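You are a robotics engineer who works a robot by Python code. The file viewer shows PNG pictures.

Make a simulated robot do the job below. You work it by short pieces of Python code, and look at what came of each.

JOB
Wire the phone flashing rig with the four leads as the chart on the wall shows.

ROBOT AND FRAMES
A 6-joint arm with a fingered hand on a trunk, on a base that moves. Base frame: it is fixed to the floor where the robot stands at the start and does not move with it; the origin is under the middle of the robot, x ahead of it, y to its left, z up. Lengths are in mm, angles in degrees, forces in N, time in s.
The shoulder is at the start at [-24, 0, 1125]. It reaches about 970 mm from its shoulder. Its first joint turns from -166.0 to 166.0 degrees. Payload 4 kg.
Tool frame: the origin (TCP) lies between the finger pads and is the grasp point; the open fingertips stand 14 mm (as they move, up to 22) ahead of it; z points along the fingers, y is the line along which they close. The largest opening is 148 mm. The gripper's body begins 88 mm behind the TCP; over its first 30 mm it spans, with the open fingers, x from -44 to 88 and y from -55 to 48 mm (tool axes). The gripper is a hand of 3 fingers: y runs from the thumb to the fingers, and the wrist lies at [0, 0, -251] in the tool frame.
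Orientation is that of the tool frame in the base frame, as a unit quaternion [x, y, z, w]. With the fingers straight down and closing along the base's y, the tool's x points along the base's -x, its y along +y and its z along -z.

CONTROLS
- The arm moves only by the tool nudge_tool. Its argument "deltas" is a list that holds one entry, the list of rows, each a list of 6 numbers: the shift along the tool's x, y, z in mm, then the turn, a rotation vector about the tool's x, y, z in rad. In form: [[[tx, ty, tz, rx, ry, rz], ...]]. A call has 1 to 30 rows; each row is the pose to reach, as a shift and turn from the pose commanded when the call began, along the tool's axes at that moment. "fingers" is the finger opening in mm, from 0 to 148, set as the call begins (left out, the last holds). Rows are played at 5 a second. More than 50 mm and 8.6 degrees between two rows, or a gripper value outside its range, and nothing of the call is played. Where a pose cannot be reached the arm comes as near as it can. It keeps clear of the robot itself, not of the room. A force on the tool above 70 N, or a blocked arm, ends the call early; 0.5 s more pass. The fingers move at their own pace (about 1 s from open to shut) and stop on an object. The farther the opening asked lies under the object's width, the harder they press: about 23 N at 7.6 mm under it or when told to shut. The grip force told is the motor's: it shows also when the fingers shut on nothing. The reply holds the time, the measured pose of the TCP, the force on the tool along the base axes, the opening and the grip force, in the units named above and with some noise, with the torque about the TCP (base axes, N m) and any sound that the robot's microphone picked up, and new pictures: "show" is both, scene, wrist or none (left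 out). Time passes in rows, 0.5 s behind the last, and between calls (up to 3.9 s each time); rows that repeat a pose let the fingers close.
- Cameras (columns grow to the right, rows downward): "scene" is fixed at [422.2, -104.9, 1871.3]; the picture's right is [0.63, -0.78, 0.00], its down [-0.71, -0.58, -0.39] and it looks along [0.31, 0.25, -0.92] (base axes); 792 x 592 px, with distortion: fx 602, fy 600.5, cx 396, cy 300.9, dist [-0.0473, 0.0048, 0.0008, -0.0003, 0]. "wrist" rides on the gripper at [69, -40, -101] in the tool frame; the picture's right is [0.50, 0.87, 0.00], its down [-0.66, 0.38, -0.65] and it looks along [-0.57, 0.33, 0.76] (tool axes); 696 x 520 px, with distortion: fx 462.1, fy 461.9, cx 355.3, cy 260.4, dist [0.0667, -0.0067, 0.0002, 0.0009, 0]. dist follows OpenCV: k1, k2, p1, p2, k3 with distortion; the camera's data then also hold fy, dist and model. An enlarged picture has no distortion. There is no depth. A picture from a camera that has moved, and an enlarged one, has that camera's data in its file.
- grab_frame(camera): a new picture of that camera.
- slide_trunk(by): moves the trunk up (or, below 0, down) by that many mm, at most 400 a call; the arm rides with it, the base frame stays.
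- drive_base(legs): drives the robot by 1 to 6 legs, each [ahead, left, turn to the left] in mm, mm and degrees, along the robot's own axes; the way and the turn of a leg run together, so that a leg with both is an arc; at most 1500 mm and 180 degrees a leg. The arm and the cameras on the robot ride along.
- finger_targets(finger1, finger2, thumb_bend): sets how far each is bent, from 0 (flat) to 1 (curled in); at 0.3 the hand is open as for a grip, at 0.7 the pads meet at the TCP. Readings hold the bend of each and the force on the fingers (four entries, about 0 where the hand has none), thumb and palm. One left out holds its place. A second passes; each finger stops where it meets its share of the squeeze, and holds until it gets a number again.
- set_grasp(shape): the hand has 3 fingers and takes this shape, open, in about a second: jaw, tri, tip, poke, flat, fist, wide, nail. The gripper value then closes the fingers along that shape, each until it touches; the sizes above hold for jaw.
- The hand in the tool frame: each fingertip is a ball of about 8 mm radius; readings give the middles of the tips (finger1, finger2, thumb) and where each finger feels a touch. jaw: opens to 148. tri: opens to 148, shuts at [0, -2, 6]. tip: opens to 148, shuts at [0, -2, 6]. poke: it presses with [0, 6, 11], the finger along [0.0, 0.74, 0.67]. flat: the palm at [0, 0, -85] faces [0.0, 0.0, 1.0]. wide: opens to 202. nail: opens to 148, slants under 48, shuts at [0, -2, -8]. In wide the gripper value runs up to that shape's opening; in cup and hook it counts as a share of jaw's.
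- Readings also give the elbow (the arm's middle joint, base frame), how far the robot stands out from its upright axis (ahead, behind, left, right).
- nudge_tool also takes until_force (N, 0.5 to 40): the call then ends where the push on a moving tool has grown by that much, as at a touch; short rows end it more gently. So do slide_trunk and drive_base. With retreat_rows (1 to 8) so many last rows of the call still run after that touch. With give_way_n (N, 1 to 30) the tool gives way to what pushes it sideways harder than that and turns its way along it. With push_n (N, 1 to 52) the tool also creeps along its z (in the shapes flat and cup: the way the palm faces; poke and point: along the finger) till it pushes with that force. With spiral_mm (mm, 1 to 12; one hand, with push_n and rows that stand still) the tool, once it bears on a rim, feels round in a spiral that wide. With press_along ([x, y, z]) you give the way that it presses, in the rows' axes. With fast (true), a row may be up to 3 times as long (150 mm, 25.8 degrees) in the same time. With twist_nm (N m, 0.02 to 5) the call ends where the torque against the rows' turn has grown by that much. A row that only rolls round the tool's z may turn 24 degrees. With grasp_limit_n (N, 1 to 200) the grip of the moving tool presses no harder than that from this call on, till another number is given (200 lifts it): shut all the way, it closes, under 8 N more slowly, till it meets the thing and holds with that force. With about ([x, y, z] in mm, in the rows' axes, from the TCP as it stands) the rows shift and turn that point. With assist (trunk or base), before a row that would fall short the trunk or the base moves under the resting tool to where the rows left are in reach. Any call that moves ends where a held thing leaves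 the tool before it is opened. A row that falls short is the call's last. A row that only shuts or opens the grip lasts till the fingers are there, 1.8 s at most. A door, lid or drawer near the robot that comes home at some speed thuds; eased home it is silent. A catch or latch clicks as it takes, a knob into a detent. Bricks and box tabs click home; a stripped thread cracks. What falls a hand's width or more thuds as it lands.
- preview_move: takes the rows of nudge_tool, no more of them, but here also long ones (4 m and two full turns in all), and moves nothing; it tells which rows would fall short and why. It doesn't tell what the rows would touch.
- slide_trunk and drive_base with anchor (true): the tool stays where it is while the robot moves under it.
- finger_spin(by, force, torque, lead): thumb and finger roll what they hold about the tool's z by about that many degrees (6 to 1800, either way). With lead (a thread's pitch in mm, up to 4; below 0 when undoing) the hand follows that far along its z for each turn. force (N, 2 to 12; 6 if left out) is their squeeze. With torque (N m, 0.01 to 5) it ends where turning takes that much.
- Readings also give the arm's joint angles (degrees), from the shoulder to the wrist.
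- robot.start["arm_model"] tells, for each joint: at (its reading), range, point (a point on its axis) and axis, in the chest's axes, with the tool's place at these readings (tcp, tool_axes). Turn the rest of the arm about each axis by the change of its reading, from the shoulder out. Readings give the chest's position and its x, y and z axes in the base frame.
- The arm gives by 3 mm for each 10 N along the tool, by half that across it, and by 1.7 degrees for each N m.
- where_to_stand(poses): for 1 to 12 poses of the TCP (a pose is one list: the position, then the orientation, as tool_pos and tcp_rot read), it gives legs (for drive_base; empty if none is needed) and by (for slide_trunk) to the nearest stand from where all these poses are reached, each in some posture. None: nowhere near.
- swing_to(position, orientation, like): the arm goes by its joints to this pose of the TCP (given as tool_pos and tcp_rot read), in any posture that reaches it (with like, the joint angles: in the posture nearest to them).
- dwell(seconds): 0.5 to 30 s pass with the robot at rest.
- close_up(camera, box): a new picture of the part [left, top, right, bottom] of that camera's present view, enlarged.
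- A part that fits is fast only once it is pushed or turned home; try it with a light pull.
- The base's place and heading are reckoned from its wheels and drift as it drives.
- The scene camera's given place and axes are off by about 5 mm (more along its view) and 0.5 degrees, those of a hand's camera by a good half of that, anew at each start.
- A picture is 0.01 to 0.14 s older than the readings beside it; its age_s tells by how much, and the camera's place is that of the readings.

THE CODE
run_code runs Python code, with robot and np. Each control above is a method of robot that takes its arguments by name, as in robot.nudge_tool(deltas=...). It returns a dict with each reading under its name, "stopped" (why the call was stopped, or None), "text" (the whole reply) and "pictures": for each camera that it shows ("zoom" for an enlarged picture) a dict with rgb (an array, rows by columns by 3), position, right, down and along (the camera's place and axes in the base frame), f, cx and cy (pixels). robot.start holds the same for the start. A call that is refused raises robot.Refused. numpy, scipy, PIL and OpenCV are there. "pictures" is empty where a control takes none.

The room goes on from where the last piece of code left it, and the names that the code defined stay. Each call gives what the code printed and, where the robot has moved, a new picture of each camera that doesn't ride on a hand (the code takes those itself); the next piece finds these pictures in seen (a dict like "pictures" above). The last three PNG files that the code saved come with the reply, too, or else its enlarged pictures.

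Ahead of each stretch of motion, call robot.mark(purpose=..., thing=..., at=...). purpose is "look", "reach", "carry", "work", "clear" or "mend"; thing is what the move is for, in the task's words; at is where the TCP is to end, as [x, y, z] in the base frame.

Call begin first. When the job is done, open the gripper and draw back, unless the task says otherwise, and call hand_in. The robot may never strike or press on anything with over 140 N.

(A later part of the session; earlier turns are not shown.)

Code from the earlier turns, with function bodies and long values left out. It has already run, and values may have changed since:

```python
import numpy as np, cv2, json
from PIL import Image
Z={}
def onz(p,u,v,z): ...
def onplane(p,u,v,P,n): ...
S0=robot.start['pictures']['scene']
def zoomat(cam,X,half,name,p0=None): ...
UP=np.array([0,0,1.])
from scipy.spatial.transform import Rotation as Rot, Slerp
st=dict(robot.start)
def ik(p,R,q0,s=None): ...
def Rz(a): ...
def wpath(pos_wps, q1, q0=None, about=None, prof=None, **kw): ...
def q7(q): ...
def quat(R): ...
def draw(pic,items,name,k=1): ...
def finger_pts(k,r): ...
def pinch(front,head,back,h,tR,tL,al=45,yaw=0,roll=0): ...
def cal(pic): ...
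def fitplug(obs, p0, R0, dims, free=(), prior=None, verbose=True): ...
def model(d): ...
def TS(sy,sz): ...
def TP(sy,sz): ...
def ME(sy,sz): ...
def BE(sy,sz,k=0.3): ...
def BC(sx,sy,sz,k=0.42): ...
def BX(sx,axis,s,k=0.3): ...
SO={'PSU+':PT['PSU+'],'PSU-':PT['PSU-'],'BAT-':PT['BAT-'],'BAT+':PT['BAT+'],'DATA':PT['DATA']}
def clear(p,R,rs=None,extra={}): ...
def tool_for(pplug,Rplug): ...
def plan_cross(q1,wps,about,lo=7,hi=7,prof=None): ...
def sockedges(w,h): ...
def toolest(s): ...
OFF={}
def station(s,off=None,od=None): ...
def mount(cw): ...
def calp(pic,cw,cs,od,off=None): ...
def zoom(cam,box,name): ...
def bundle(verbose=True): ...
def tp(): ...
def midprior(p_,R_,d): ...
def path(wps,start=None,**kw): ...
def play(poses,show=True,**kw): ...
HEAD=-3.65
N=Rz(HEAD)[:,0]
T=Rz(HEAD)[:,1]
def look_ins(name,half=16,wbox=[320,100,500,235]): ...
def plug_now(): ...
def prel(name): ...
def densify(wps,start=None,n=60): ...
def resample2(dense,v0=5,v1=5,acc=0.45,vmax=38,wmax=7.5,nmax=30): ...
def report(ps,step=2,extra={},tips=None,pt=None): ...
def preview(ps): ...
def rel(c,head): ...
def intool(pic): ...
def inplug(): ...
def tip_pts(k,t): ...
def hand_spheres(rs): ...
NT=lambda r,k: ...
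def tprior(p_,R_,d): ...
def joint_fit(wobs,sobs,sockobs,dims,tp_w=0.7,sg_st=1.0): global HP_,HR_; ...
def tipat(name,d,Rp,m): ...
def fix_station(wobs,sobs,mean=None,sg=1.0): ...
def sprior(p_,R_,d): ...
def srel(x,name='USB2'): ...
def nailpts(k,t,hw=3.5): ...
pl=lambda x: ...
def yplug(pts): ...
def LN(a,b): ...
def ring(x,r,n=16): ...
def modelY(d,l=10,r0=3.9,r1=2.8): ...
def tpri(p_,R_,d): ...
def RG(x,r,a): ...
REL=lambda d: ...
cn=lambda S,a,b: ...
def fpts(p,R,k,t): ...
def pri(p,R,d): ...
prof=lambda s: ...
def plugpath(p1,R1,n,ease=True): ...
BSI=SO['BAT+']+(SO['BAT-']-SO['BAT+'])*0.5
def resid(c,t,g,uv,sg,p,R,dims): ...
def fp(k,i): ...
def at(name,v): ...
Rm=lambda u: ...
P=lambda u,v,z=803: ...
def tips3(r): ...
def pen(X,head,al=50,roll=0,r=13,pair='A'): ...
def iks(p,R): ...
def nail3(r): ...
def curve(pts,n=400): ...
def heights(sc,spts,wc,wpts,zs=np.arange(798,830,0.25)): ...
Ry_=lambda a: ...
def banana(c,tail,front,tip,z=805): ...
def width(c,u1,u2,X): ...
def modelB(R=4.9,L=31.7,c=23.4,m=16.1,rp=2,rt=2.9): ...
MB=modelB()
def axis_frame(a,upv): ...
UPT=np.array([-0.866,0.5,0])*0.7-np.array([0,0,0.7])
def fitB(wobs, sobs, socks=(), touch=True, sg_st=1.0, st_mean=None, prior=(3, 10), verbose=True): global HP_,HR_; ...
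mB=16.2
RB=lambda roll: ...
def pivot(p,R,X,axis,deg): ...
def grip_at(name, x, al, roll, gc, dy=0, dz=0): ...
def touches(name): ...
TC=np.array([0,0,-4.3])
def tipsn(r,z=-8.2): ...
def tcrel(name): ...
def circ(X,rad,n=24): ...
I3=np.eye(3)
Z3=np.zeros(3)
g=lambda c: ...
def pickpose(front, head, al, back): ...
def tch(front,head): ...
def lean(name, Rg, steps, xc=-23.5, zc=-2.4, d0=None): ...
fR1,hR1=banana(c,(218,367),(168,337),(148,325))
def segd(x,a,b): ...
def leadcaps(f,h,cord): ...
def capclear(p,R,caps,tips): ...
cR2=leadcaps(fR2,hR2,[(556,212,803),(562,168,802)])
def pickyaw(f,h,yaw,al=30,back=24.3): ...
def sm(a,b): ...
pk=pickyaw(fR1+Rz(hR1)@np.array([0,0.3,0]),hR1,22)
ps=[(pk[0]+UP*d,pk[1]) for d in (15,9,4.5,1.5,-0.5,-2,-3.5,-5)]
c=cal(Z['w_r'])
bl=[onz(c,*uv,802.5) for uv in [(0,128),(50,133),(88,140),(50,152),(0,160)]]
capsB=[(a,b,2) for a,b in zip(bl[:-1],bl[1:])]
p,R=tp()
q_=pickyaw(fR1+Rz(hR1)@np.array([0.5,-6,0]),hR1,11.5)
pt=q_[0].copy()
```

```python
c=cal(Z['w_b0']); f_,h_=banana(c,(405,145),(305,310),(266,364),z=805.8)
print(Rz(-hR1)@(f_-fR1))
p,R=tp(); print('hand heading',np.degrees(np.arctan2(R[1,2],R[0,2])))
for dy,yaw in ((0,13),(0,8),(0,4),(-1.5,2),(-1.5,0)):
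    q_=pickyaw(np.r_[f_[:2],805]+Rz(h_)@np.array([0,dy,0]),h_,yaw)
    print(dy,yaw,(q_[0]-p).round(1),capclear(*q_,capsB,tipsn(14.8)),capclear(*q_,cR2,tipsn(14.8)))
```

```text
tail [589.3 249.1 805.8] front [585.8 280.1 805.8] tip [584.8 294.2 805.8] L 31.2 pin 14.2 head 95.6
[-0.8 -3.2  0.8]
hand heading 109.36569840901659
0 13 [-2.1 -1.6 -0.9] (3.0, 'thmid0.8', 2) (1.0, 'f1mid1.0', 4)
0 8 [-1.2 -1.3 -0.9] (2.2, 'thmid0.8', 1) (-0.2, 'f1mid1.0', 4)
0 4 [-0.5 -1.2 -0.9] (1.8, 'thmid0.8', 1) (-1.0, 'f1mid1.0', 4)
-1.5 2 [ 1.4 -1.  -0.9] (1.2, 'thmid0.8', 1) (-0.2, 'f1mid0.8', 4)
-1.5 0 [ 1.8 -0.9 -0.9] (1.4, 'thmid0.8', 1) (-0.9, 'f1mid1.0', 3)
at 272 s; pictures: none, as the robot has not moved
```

```python
p,R=tp()
fR1n=np.r_[f_[:2],805]; hR1n=h_
q_=pickyaw(fR1n+Rz(h_)@np.array([0.3,-1.5,0]),h_,3); pt=q_[0].copy(); pt[2]=p[2]-0.2
sl=Slerp([0,1],Rot.from_matrix([R,q_[1]]))
r=play([(p+(pt-p)*u,Rm(u)) for u in (0.5,1)])
zw=zoom('wrist',[265,160,455,302],'w_b0')
p,R=tp()
r=play([(p-UP*0.5,R)]*3,fingers=6,grasp_limit_n=16,push_n=4,press_along=(R.T@np.array([0,0,-1.])).tolist())
tch(fR1n,hR1n)
zw=zoom('wrist',[265,160,455,302],'w_b1')
```

```text
t 272.9 pos [589.0, 267.3, 807.4] F [-0.8, -0.2, -0.4] M [0.0, 0.0, 0.01] stopped None
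  q [-15.2, 48.1, 0.0, 95.3, -129.0, -37.1, -7.2] bend [0.71, 0.71, 0.59] tips [[13.0, 7.4, -7.7], [-13.1, 8.1, -7.8], [-0.4, -15.6, -7.8]] ff [0.1, 0.0, 0.1, 0.0, 0.0, 0.0] w 14.8
   {"joints allow a turn about the tool's z of": [180.0, -160.0]}
t 274.9 pos [589.0, 266.5, 804.6] F [-1.0, 0.2, 3.6] M [0.01, 0.02, -0.01] stopped None
  q [-15.1, 48.4, 0.0, 95.2, -128.8, -37.0, -7.6] bend [0.73, 0.76, 0.61] tips [[9.2, 6.9, -7.6], [-6.1, 4.4, -10.9], [-0.6, -13.3, -8.3]] ff [5.1, 6.3, 0.0, 0.1, 5.7, 0.0] w 7.8
   {'mean force': [-0.44, 0.34, 4.3], 'touch': [[5.7, 0.9, 0.1], [-2.3, -0.7, -5.2], [3.8, -7.9, -1.3]], "joints allow a turn about the tool's z of": [180.0, -160.0]}
tips [[-22.4, 8.5, 3.8], [-13.2, -0.8, 12.7], [-23.0, -14.0, 3.7]] touch [[-18.1, 1.7, -2.8], [-15.2, -3.5, 4.9], [-20.8, -7.0, -2.9]] r [11.5  7.5 13.3]
at 275 s; pictures: scene, w_b0.png, w_b1.png
```

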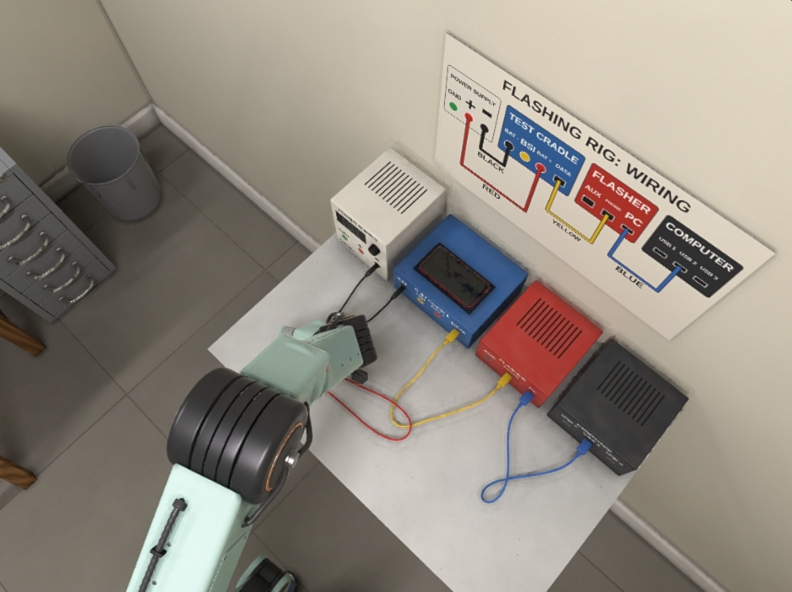

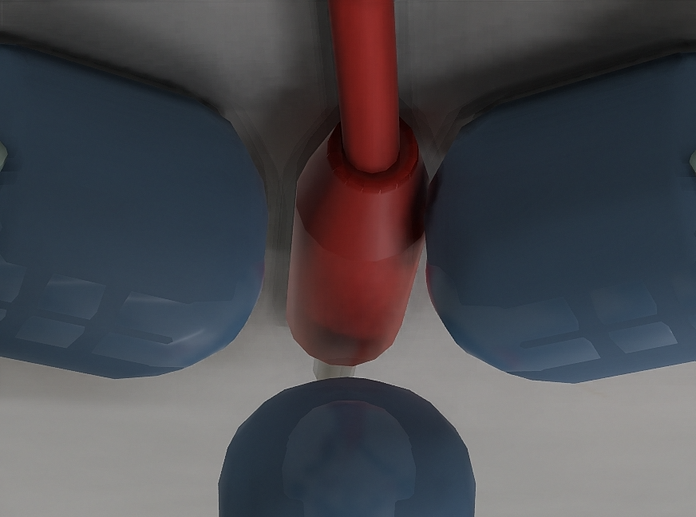

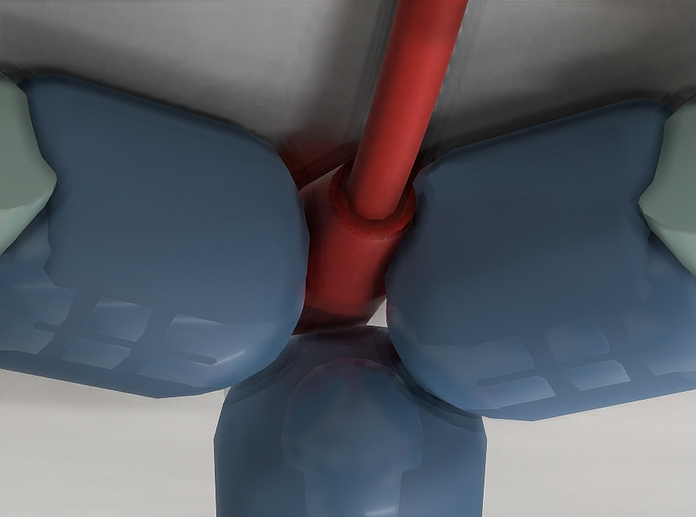

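```python
p,R=tp()
r=play([(p,R)]*3,fingers=4.5,grasp_limit_n=16,push_n=4,press_along=(R.T@np.array([0,0,-1.])).tolist())
tch(fR1n,hR1n)
zw=zoom('wrist',[265,160,455,302],'w_b0')
p,R=tp()
robot.mark(purpose='carry',thing='first red plug to BAT +',at=(SO['BAT+']-N*25).round(0).tolist())
r=play([(p+UP*d,R) for d in (3,9,16,22)])
tch(fR1n,hR1n)
zw=zoom('wrist',[265,160,455,302],'w_b1')
```

```text
t 275.8 pos [589.1, 266.5, 804.4] F [0.4, 0.3, 5.2] M [-0.03, -0.03, 0.01] stopped None
  q [-15.1, 48.4, 0.0, 95.1, -128.8, -37.0, -7.6] bend [0.73, 0.76, 0.61] tips [[9.2, 6.9, -7.6], [-7.6, 4.4, -11.7], [0.0, -12.7, -7.3]] ff [10.4, 8.9, 0.1, 0.1, 12.2, 0.1] w 7.8
   {'mean force': [-0.45, 0.43, 3.95], 'touch': [[5.9, 1.0, -1.1], [-2.2, -0.9, -5.4], [4.0, -8.1, -2.0]], "joints allow a turn about the tool's z of": [180.0, -160.0]}
tips [[-22.4, 8.1, 3.8], [-12.4, -1.9, 14.1], [-22.7, -13.5, 2.8]] touch [[-18.8, 1.5, -1.8], [-15.4, -4.0, 5.0], [-21.3, -7.5, -2.4]] r [11.5  8.8 12.7]
t 277.1 pos [589.1, 265.0, 825.5] F [1.2, 0.5, 0.5] M [0.03, 0.04, -0.01] stopped None
  q [-15.2, 45.9, 0.0, 95.9, -130.6, -38.1, -5.3] bend [0.73, 0.74, 0.61] tips [[9.2, 6.9, -7.6], [-6.9, 5.2, -8.0], [0.1, -12.8, -9.6]] ff [8.5, 1.3, 0.1, 0.0, 9.1, 0.0] w 7.8
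   {'touch': [[7.0, -0.1, -2.0], [-4.9, 0.5, -2.0], [2.9, -8.3, -3.6]], "joints allow a turn about the tool's z of": [170.0, -160.0]}
tips [[-23.3, 8.2, 24.6], [-11.7, -0.6, 31.6], [-24.8, -13.5, 25.4]] touch [[-21.5, 1.2, 19.0], [-12.0, -3.7, 24.3], [-22.3, -8.0, 20.1]] r [11.5  8.6 12.8]
at 277 s; pictures: scene, w_b0.png, w_b1.png
```

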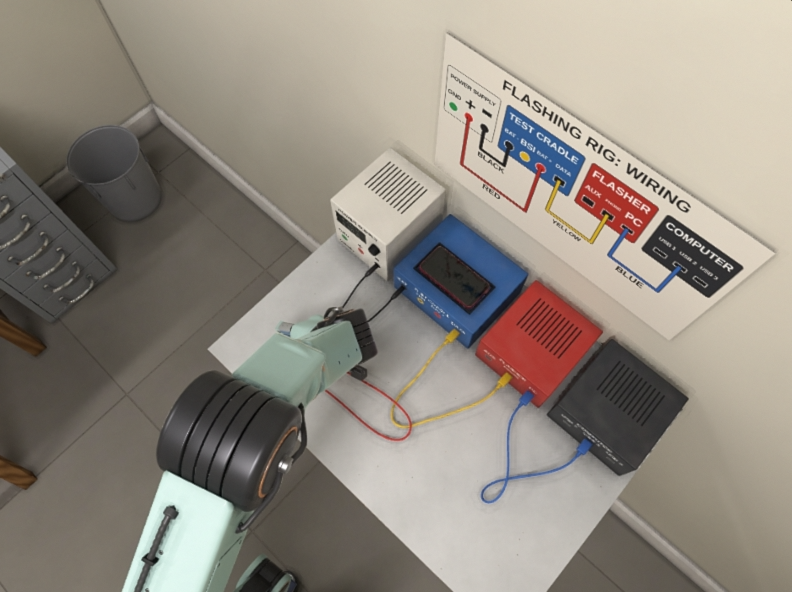

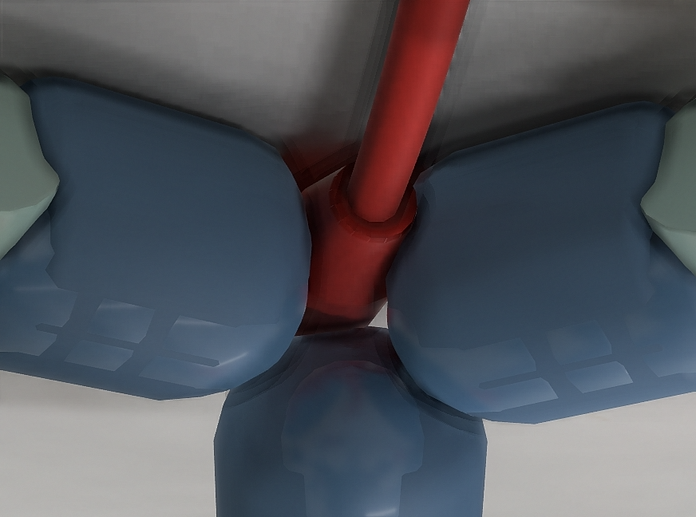

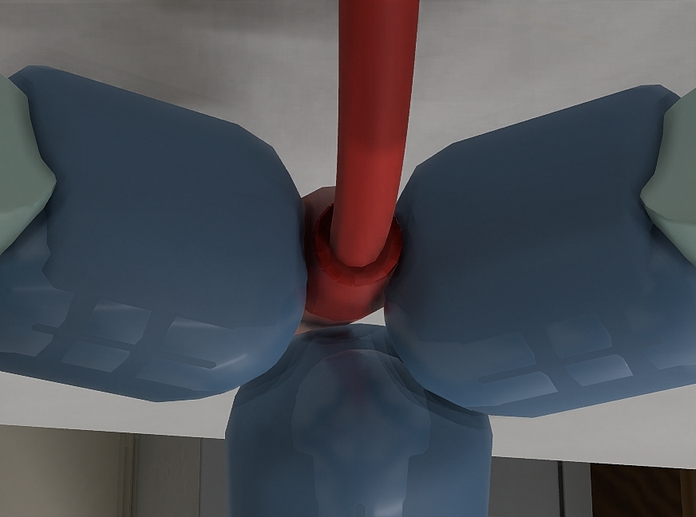

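```python
p,R=tp()
a=Rz(hR1n-8)@np.array([np.cos(np.radians(17)),0,-np.sin(np.radians(17))])
X=p+R@((np.array(st['touch'][0])+np.array(st['touch'][2]))/2)+UP*2.3
HP_=R.T@(X+a*22-p); HR_=axis_frame(R.T@a,UPT)
fitB([(Z['w_b1'],-31.6,(358,243),0.2),(Z['w_b1'],-23.4,(333,255),0.25)],[],prior=(1.5,6))
inplug(); pp,Rp=plug_now(); print(pp,Rot.from_matrix(Rp).as_euler('ZYX',degrees=True))
draw(g(intool(Z['w_b1'])),[(MB,HP_,HR_)],'d1.png',1)
zy=zoomat('scene',np.array([720,75,820.]),45,'s_y',cal(S0))
```

```text
x [-0.5  0.2 -0.  -0.  -0.4] sd [1.1 0.8 1.1 1.5 1.7] 
res [-0.  -0.   0.1 -0.2  1.3  0.6  1. ] 
alpha_rel 46.3
tips [[-26.1, 11.1, 1.9], [-15.9, 3.4, 11.9], [-24.8, -10.7, 2.0]] touch [[-21.8, 4.6, -3.0], [-13.7, 0.7, 4.8], [-21.6, -4.7, -2.2]] tool z [0.72, 0.14, -0.68]
[591.8 280.3 820.7] [87.2 16.9 -3.1]
at 277 s; pictures: d1.png, s_y.png
```

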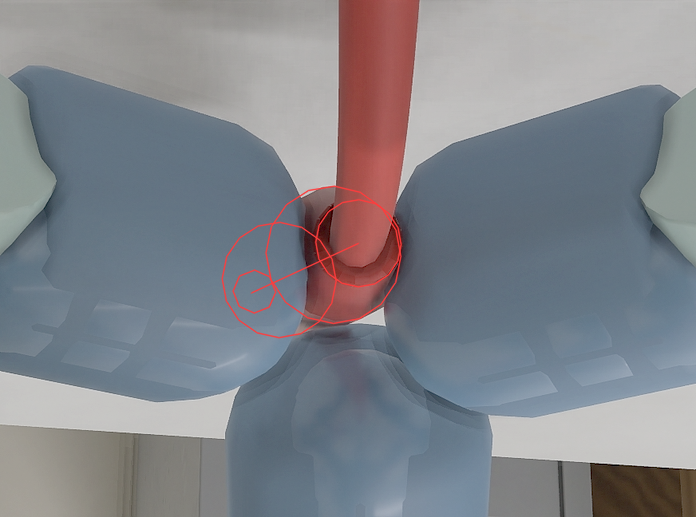

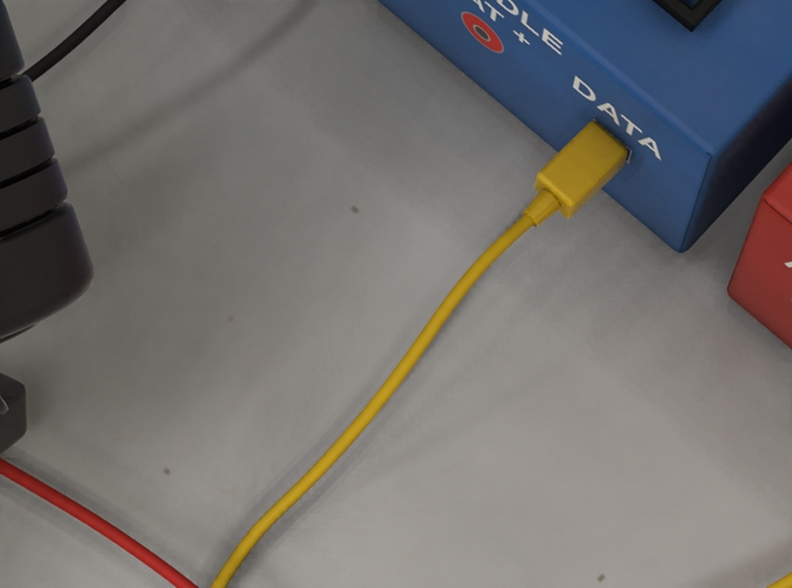

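```python
c=cal(Z['s_y']); yp=[onz(c,u,v,z) for u,v,z in [(553,198,841.6),(531,217,841),(470,275,833),(430,330,822),(380,398,810),(320,468,803),(265,520,802),(220,585,802)]]
print([(Rz(-HEAD)@(x-SO['BAT+'])).round(0).tolist() for x in yp])
capsY=[(SO['DATA']+T*dy,SO['DATA']-N*22+T*dy,4.5) for dy in(-4,4)]+[(yp[0],yp[1],3)]+[(a,b,2) for a,b in zip(yp[1:-1],yp[2:])]
capsBm=[(SO['BAT-'],SO['BAT-']-N*30,4.85),(SO['BAT-']-N*30,SO['BAT-']-N*80-UP*15,2),(SO['BAT-']-N*80-UP*15,SO['BAT-']-N*130-UP*38,2)]
for roll in (-20,-25,-30,-35):
    for d in (5,):
        P_=tipat('BAT+',d,RB(roll),mB); cl=clear(*P_); print('held',roll,capclear(*P_,capsY,st['fingertips']),capclear(*P_,capsBm,st['fingertips']),cl['table'][:2],cl.get('cradle'))
    for al in (54,57):
        P_=grip_at('BAT+',-24,al,roll,TC); cl=clear(*P_,tipsn(11)); print('   cradle',al,capclear(*P_,capsY,tipsn(15)),cl['table'][:2],cl.get('cradle'))
```

```text
[[-24.0, -47.0, 0.0], [-32.0, -46.0, -1.0], [-54.0, -43.0, -9.0], [-70.0, -44.0, -20.0], [-92.0, -45.0, -32.0], [-116.0, -45.0, -39.0], [-138.0, -43.0, -40.0], [-160.0, -46.0, -40.0]]
held -20 (8.1, 'thmid1.0', 3) (32.0, 'f1prox1.0', 1) [(21.2, 'f1mid1.0'), (22.3, 'f1dist0.0')] (6.4, 'f2mid1.0')
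   cradle 54 (2.8, 'thmid1.0', 3) [(9.2, 'cam'), (14.8, 'f1prox1.0')] (2.6, 'f2mid1.0')
   cradle 57 (2.0, 'thmid1.0', 3) [(2.5, 'cam'), (12.6, 'f1prox1.0')] (4.4, 'f2mid1.0')
held -25 (10.5, 'thmid1.0', 3) (31.9, 'f1prox1.0', 1) [(19.1, 'f1mid1.0'), (20.2, 'f1dist0.0')] (6.4, 'f2mid1.0')
   cradle 54 (4.8, 'thmid1.0', 3) [(9.6, 'cam'), (11.1, 'f1prox1.0')] (2.6, 'f2mid1.0')
   cradle 57 (3.8, 'thmid1.0', 3) [(3.1, 'cam'), (8.9, 'f1prox1.0')] (4.4, 'f2mid1.0')
held -30 (13.1, 'thmid1.0', 3) (32.3, 'f1prox1.0', 2) [(17.1, 'f1mid1.0'), (18.2, 'f1dist0.0')] (6.4, 'f2mid1.0')
   cradle 54 (7.0, 'thmid1.0', 3) [(7.5, 'f1prox1.0'), (8.5, 'f1mid0.0')] (2.6, 'f2mid1.0')
   cradle 57 (6.0, 'thmid1.0', 3) [(3.7, 'cam'), (5.4, 'f1prox1.0')] (4.4, 'f2mid1.0')
held -35 (15.7, 'thmid1.0', 2) (33.3, 'f1prox1.0', 2) [(15.2, 'f1mid1.0'), (15.4, 'f1prox1.0')] (6.4, 'f2mid1.0')
   cradle 54 (9.5, 'thmid1.0', 3) [(4.1, 'f1prox1.0'), (5.1, 'f1mid0.0')] (2.6, 'f2mid1.0')
   cradle 57 (8.4, 'thmid1.0', 3) [(2.1, 'f1prox1.0'), (3.1, 'f1mid0.0')] (4.4, 'f2mid1.0')
at 277 s; pictures: none, as the robot has not moved
```

```python
Rg=RB(-28)
goal=tipat('BAT+',-5,Rg,mB)
q1,e=ik(*goal,np.array([-20,51,95,-110,40,55.])); print(q1,e)
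pp,Rp=plug_now()
dense,Q=wpath([pp+np.array([6,-6,22]),np.array([635,220,866.]),np.array([700,140,862.]),np.array([748,108,847.])],q1,about=HP_,prof=sm(0.04,0.9))
ps=resample2(dense,v0=5,v1=4,wmax=6.8)
for k,(a,B) in enumerate(ps):
    j=int(np.argmin([np.linalg.norm(d[0]-a) for d in dense])); cl=clear(a,B)
    if k%2==0 or k==len(ps)-1: print(k,(a+B@HP_).round(0),Rot.from_matrix(B@HR_).as_euler('ZYX',degrees=True).round(0),Q[j].round(0),cl['table'][0],capclear(a,B,capsY+capsBm,st['fingertips'])[:2],{x:y for x,y in cl.items() if x!='table'})
preview(ps)
```

```text
[ -18.8   48.6   99.6 -119.2   33.9   50.5] 4.5688365272259395e-06
0 [593. 280. 827.] [87. 17. -4.] [ -15.   45.   96. -131.  -38.   -5.] (26.2, 'f1mid1.0') (51.4, 'thprox1.0') {}
2 [597. 275. 842.] [83. 18. -5.] [ -15.   42.   99. -130.  -35.   -3.] (41.3, 'f1mid1.0') (62.4, 'thprox1.0') {}
4 [610. 256. 857.] [72. 20. -8.] [ -16.   38.  104. -129.  -27.    3.] (56.3, 'f1mid1.0') (67.1, 'thmid1.0') {}
6 [630. 227. 866.] [ 58.  22. -13.] [ -16.   34.  108. -127.  -17.   11.] (64.3, 'f1mid1.0') (70.5, 'thmid1.0') {}
8 [649. 201. 866.] [ 43.  21. -18.] [ -16.   34.  111. -126.   -6.   19.] (62.3, 'f1mid1.0') (70.0, 'thdist1.0') {}
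10 [670. 173. 865.] [ 29.  19. -23.] [ -17.   34.  112. -124.    4.   28.] (57.4, 'f1mid1.0') (63.7, 'f1dist1.0') {}
12 [693. 146. 863.] [ 16.  14. -26.] [ -18.   36.  112. -122.   16.   36.] (50.3, 'f1mid1.0') (58.8, 'f1mid1.0') {}
14 [722. 123. 856.] [  5.   7. -28.] [ -19.   41.  109. -120.   26.   45.] (38.0, 'f1mid1.0') (49.4, 'f1mid1.0') {}
16 [746. 109. 847.] [ -2.   2. -28.] [ -20.   46.  104. -119.   33.   50.] (25.0, 'f1mid1.0') (28.6, 'thmid1.0') {}
18 [764. 104. 843.] [ -3.   0. -28.] [ -19.   48.  101. -119.   34.   51.] (19.3, 'f1mid1.0') (16.2, 'thmid1.0') {'cradle': (21.2, 'f2mid1.0')}
19 [769. 103. 842.] [ -4.   0. -28.] [ -19.   49.  100. -119.   34.   51.] (17.9, 'f1mid1.0') (13.9, 'thmid1.0') {'cradle': (16.4, 'f2mid1.0')}
20 every row is in reach
at 277 s; pictures: scene
```

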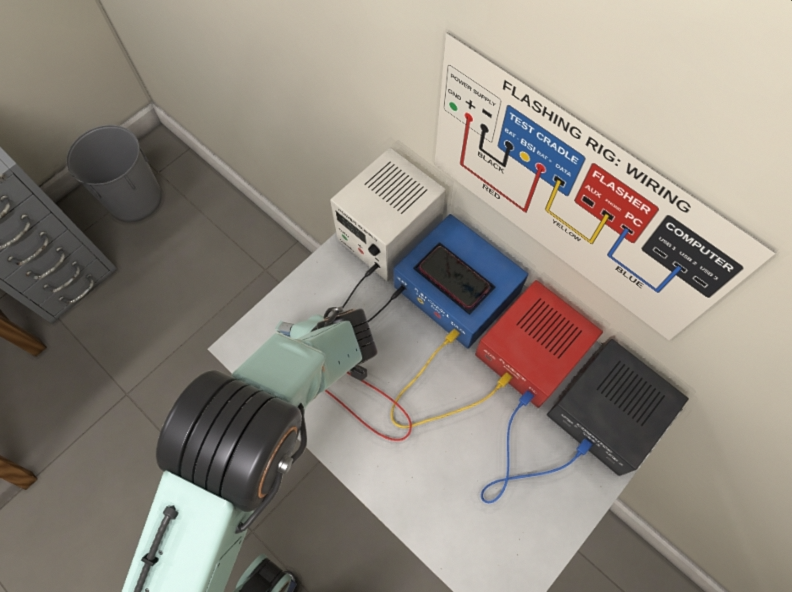

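```python
r=play(ps)
zw=zoom('wrist',[265,160,455,302],'w_c')
zw2=zoom('wrist',[120,90,600,449],'w_c2')
zb=zoomat('scene',SO['BAT+']-N*22,22,'s_c',cal(S0))
```

```text
t 281.9 pos [753.7, 107.7, 841.5] F [0.2, -0.5, 0.1] M [-0.01, 0.0, -0.01] stopped None
  q [-19.0, 48.6, 0.0, 99.3, -118.3, 33.9, 49.9] bend [0.73, 0.74, 0.61] tips [[9.3, 4.0, -9.6], [-7.7, 4.5, -9.0], [0.6, -11.5, -8.5]] ff [9.6, 2.6, 0.0, 0.0, 9.0, 0.1] w 7.7
   {'touch': [[7.0, -0.1, -3.8], [-4.1, -0.4, -2.5], [2.9, -7.4, -4.8]], "joints allow a turn about the tool's z of": [120.0, -220.0]}
at 282 s; pictures: scene, w_c.png, w_c2.png, s_c.png
```

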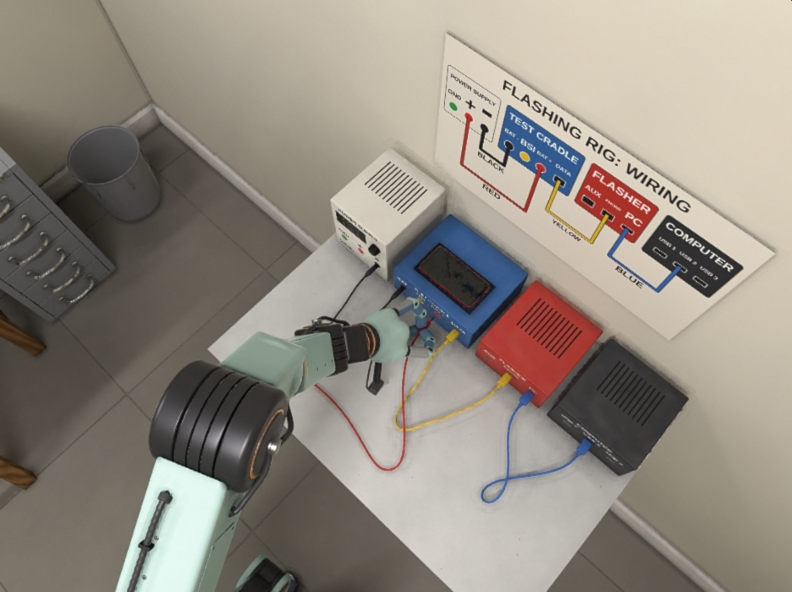

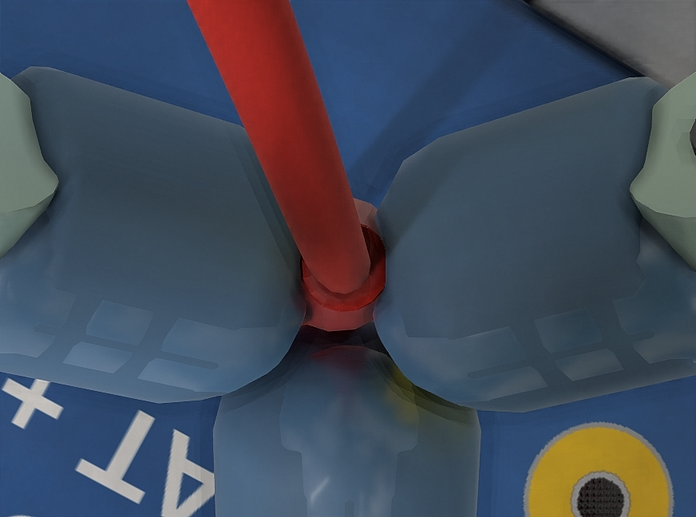

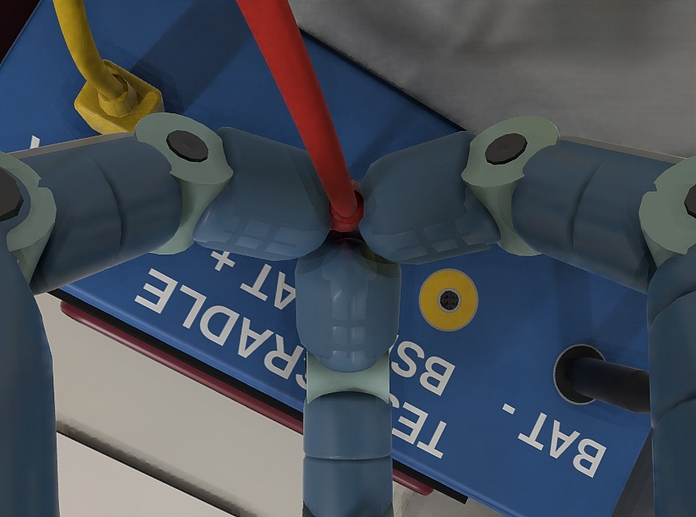

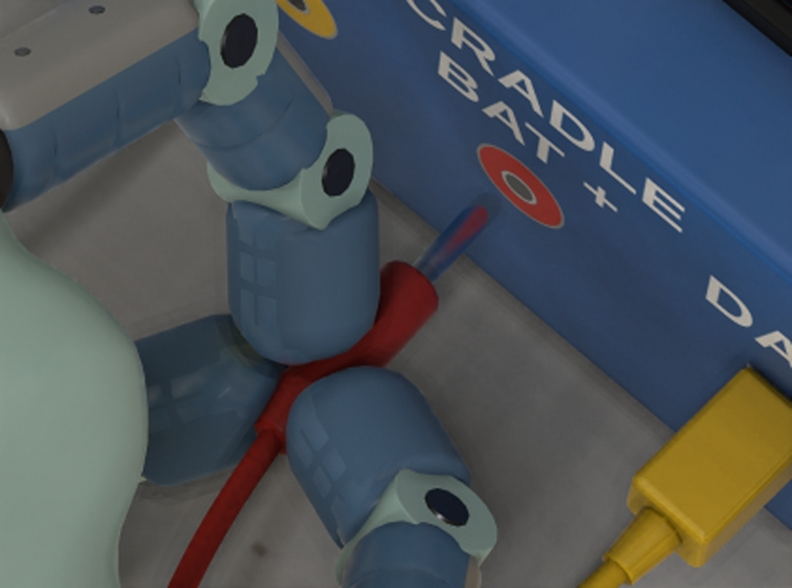

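```python
M3=onplane(cal(Z['s_c']),600,199,SO['BAT+'],N)
fitB([(Z['w_c'],-31.6,(343,270),0.2),(Z['w_c'],-23.4,(343,265),0.3)],[(Z['s_c'],-31.6,(271,433),0.3),(Z['s_c'],0,(412,286),0.25),(Z['s_c'],16.2,(494,201),0.3)],socks=[(Z['w_c'],BSI,(601,499)),(Z['w_c'],M3,(32,403)),(Z['w_c2'],SO['BAT-'],(582,375))],st_mean=(-0.5,-1.5,-1.0),prior=(3,10))
inplug(); prel('BAT+'); pp,Rp=plug_now(); print('tip',Rz(-HEAD)@(pp+Rp[:,0]*mB-SO['BAT+'])); print(OFF[st['time']])
draw(g(cal(Z['w_c'])),[(MB,pp,Rp),(circ(BSI,7.5),Z3,I3)],'d1.png',2)
draw(g(cal(Z['s_c'])),[(MB,pp,Rp),(circ(SO['BAT+'],7.5),Z3,I3)],'d2.png',2)
```

```text
x [ 0.4  2.4  2.9  5.3  5.3 -0.4 -1.3 -1.4] sd [0.4 0.3 0.5 0.8 0.7 0.3 0.1 0.1] 
res [ 1.6 -0.3 -1.9  0.8  0.1  1.1  2.3 -2.  -2.2  1.9 -1.4  4.1  1.2 -6.
 -0.   1.6  0.5 -0.2  0.7] 
alpha_rel 52.3
tips [[-29.9, 8.2, 0.8], [-19.6, 1.3, 12.4], [-27.4, -9.4, 0.2]] touch [[-24.9, 3.9, -2.7], [-17.6, -1.1, 4.1], [-24.9, -4.5, -2.1]] tool z [0.79, 0.07, -0.61]
plug rel. socket (fwd,left,up) [-19.3   1.9  -3.3] [ -1.6   7.2 -28.4]
tip [-3.2  2.5 -5.3]
[-0.4 -1.3 -1.4  0.   0.   0. ]
at 282 s; pictures: d1.png, d2.png
```

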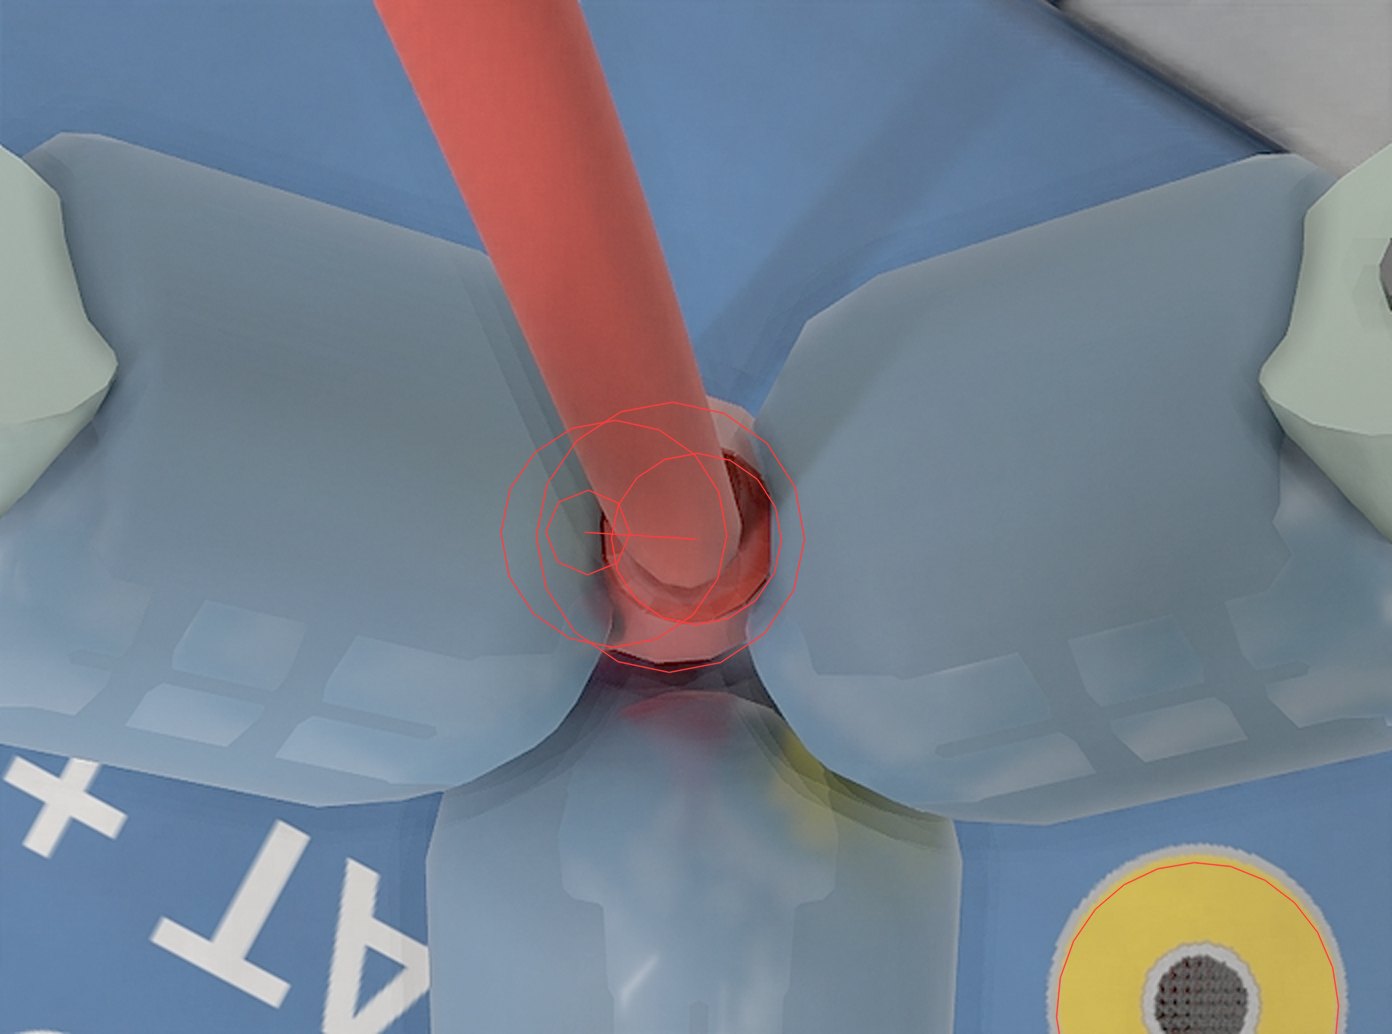

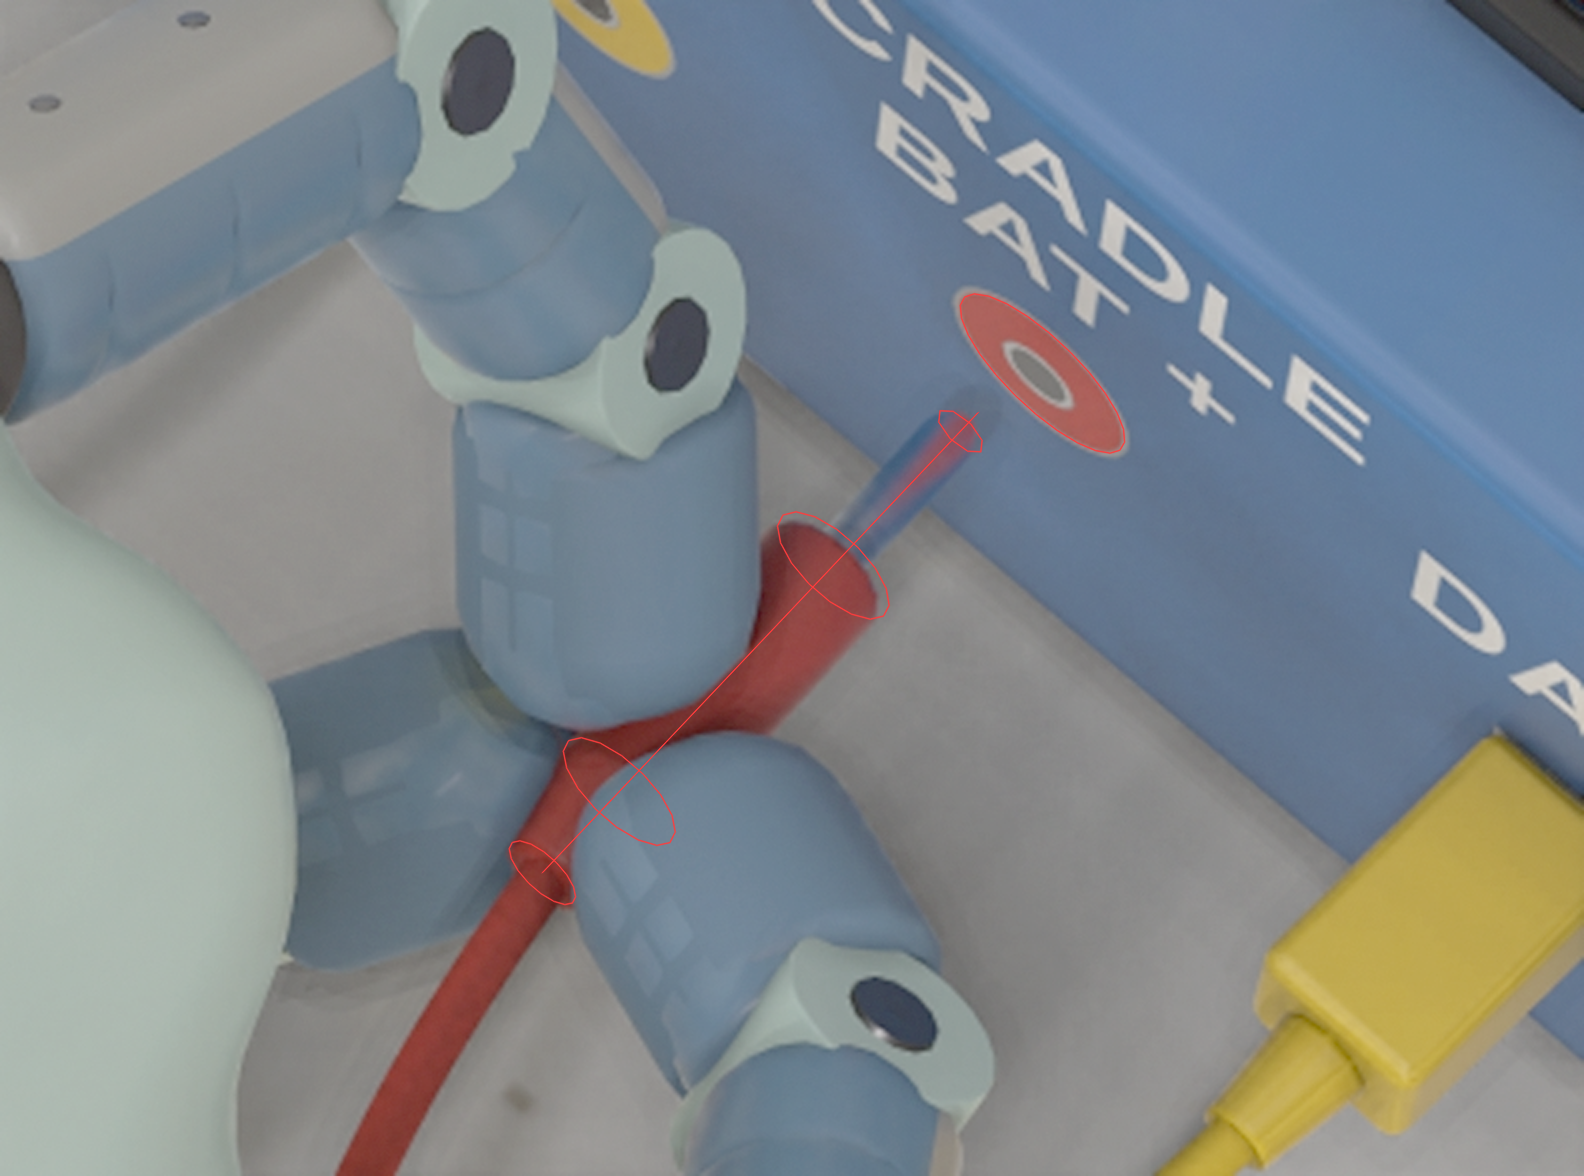

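```python
zw3=zoom('wrist',[301,190,417,277],'w_c3')
Image.fromarray(cv2.resize(g(zw3)['rgb'],None,fx=2,fy=2,interpolation=cv2.INTER_CUBIC)).save('d1.png')
big=cv2.resize(g(Z['s_c'])['rgb'][140:480,230:600],None,fx=3,fy=3,interpolation=cv2.INTER_CUBIC); Image.fromarray(big).save('d2.png')
```

```text
at 282 s; pictures: w_c3.png, d1.png, d2.png
```

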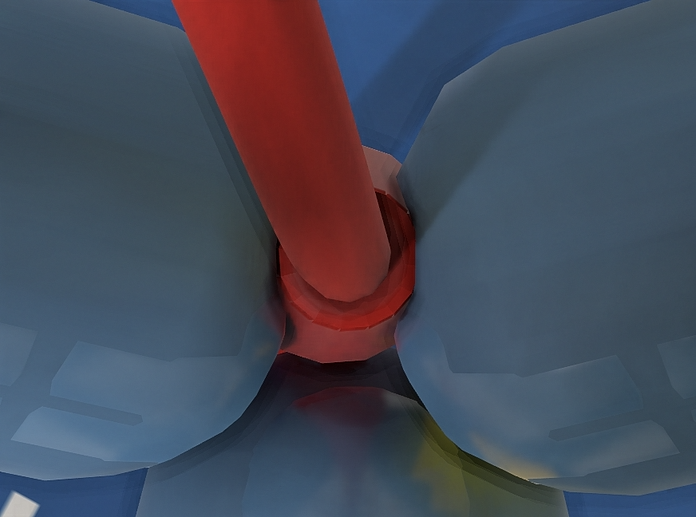

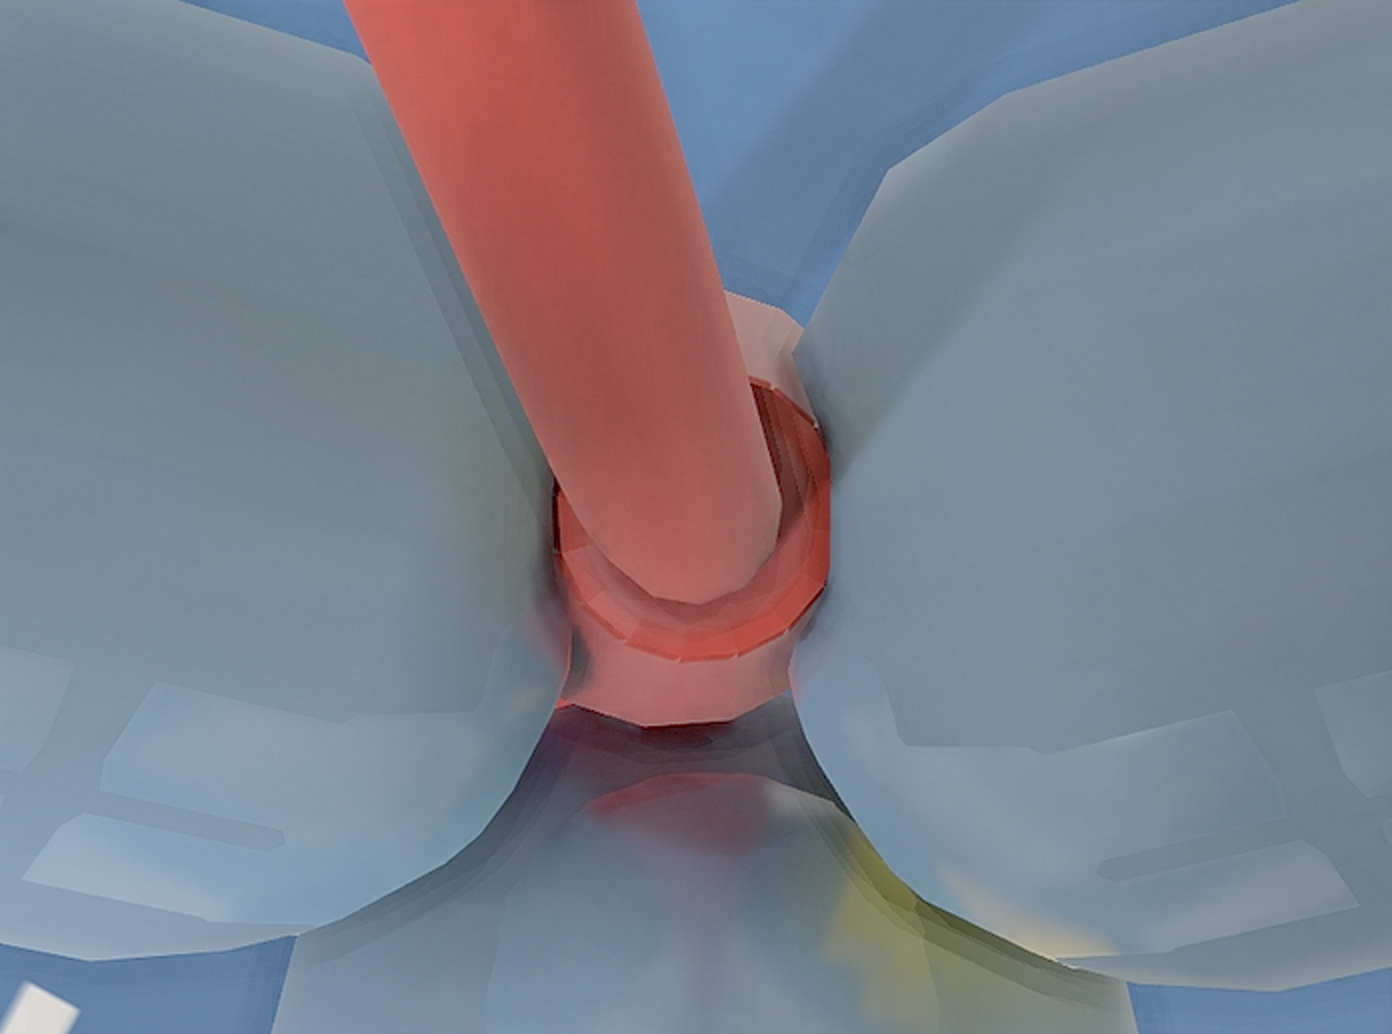

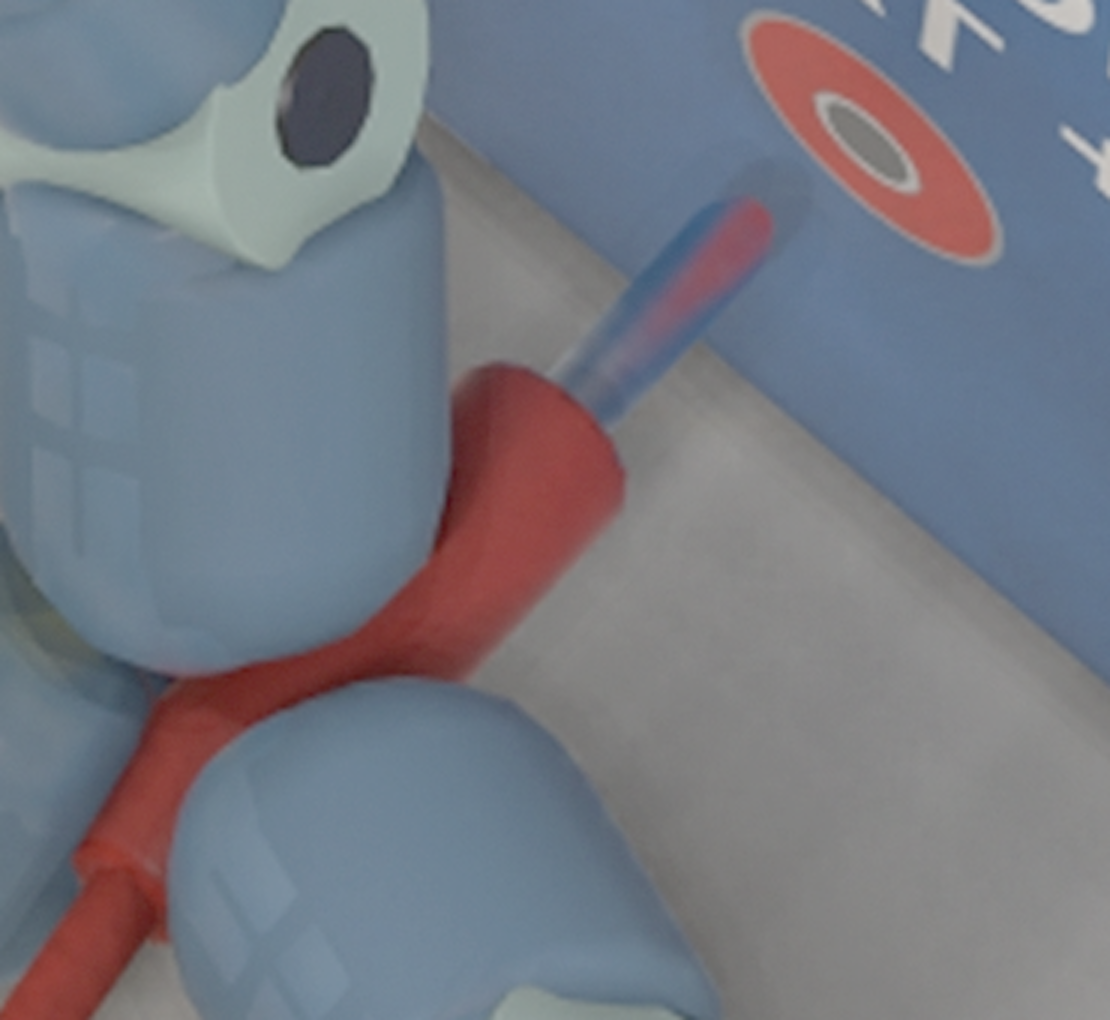

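```python
fitB([(Z['w_c3'],-31.6,(346,258.5),0.1),(Z['w_c3'],-23.4,(336,253),0.12)],[(Z['s_c'],-31.6,(270,439),0.3),(Z['s_c'],0,(412.3,284.3),0.25),(Z['s_c'],16.2,(486,205),0.4)],socks=[(Z['w_c'],BSI,(601,499)),(Z['w_c'],M3,(32,403)),(Z['w_c2'],SO['BAT-'],(582,375))],st_mean=(-0.5,-1.5,-1.0),prior=(3,10))
inplug(); prel('BAT+'); pp,Rp=plug_now(); print('tip',Rz(-HEAD)@(pp+Rp[:,0]*mB-SO['BAT+'])); print(OFF[st['time']])
for d in (-3,6,10,16.2):
    P_=tipat('BAT+',d,Rg,mB); cl=clear(*P_); print(d,capclear(*P_,capsY,st['fingertips']),cl['table'][:2],cl.get('cradle'))
```

```text
x [ 0.7  0.4  0.2  0.6  1.7 -0.5 -1.3 -1.4] sd [0.3 0.3 0.4 0.7 0.6 0.3 0.1 0.1] 
res [ 0.9 -0.4 -1.   0.6  0.9 -0.4  0.1  0.1 -1.   0.7 -1.4  4.1  1.4 -5.9
 -0.1  1.6  0.3  0.3  0.5] 
alpha_rel 53.1
tips [[-29.5, 8.4, 1.0], [-19.5, 1.1, 12.7], [-27.5, -9.3, 0.4]] touch [[-24.6, 4.0, -2.4], [-17.5, -1.3, 4.4], [-24.9, -4.4, -1.8]] tool z [0.8, 0.05, -0.6]
plug rel. socket (fwd,left,up) [-19.6   2.3  -4.1] [ -0.3   8.5 -28.4]
tip [-3.6  3.2 -6.5]
[-0.5 -1.3 -1.4  0.   0.   0. ]
-3 (12.7, 'thmid1.0', 3) [(12.1, 'f1prox1.0'), (13.1, 'f1mid0.0')] (19.5, 'f2mid1.0')
6 (11.2, 'thmid1.0', 3) [(12.1, 'f1prox1.0'), (13.1, 'f1mid0.0')] (10.5, 'f2mid1.0')
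10 (10.6, 'thmid1.0', 3) [(12.1, 'f1prox1.0'), (13.1, 'f1mid0.0')] (6.5, 'f2mid1.0')
16.2 (9.3, 'thmid1.0', 2) [(12.1, 'f1prox1.0'), (13.1, 'f1mid0.0')] (0.3, 'f2mid1.0')
at 282 s; pictures: none, as the robot has not moved
```

```python
off=OFF[st['time']].copy()
pp,Rp=plug_now(); tip0=pp+Rp[:,0]*mB; sl=Slerp([0,1],Rot.from_matrix([Rp,Rg]))
ps=[]
for u in (0.3,0.7,1):
    Ru=Rm(u); tipu=tip0+(SO['BAT+']-N*3.5-tip0)*u; ps.append(tool_for(tipu-Ru[:,0]*mB,Ru))
ps+=[tipat('BAT+',d,Rg,mB) for d in (-2,0,2.5,5,7.5)]
robot.mark(purpose='work',thing='red plug into BAT +',at=tipat('BAT+',16,Rg,mB)[0].round(0).tolist())
r=play(ps,until_force=3.5); OFF[st['time']]=off
prel('BAT+'); inplug(); tcrel('BAT+')
zw=zoom('wrist',[265,160,455,302],'w_c')
zb=zoomat('scene',SO['BAT+']-N*22,22,'s_c',cal(S0))
```

```text
t 284.3 pos [762.8, 104.9, 842.8] F [0.5, -0.4, -0.1] M [0.01, -0.01, 0.02] stopped stopped in row 8: the force on the tool changed by as much as was asked; the commanded pose now lies on the row's line, as far along as the tool got
  q [-20.0, 51.5, 0.0, 99.3, -125.3, 43.3, 61.7] bend [0.73, 0.75, 0.61] tips [[9.7, 5.1, -9.0], [-6.9, 3.8, -9.2], [0.6, -11.5, -8.5]] ff [9.8, 3.1, 0.0, 0.0, 9.4, 0.1] w 8.4
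   {'touch': [[7.0, -0.9, -4.7], [-3.0, -0.9, -3.7], [2.1, -7.5, -4.5]], "joints allow a turn about the tool's z of": [110.0, -230.0], 'stopped in row 8': "the force on the tool changed by as much as was asked; the commanded pose now lies on the row's line, as far along as the tool got"}
plug rel. socket (fwd,left,up) [-9.9 -0.8  0.5] [ -3.4   0.  -28.1]
tips [[-29.0, 9.6, 0.8], [-20.3, 0.8, 12.0], [-27.5, -9.3, 0.4]] touch [[-25.5, 3.2, -2.2], [-19.2, -1.3, 4.2], [-24.2, -4.9, -1.5]] tool z [0.8, 0.05, -0.6]
TC [-31.    1.1   2.6] F [ 0.5 -0.4 -0.1] touch [[-35.3, 0.9, -3.0], [-29.0, -0.1, 4.8], [-34.0, -5.9, 1.5]]
at 284 s; pictures: scene, w_c.png, s_c.png
```

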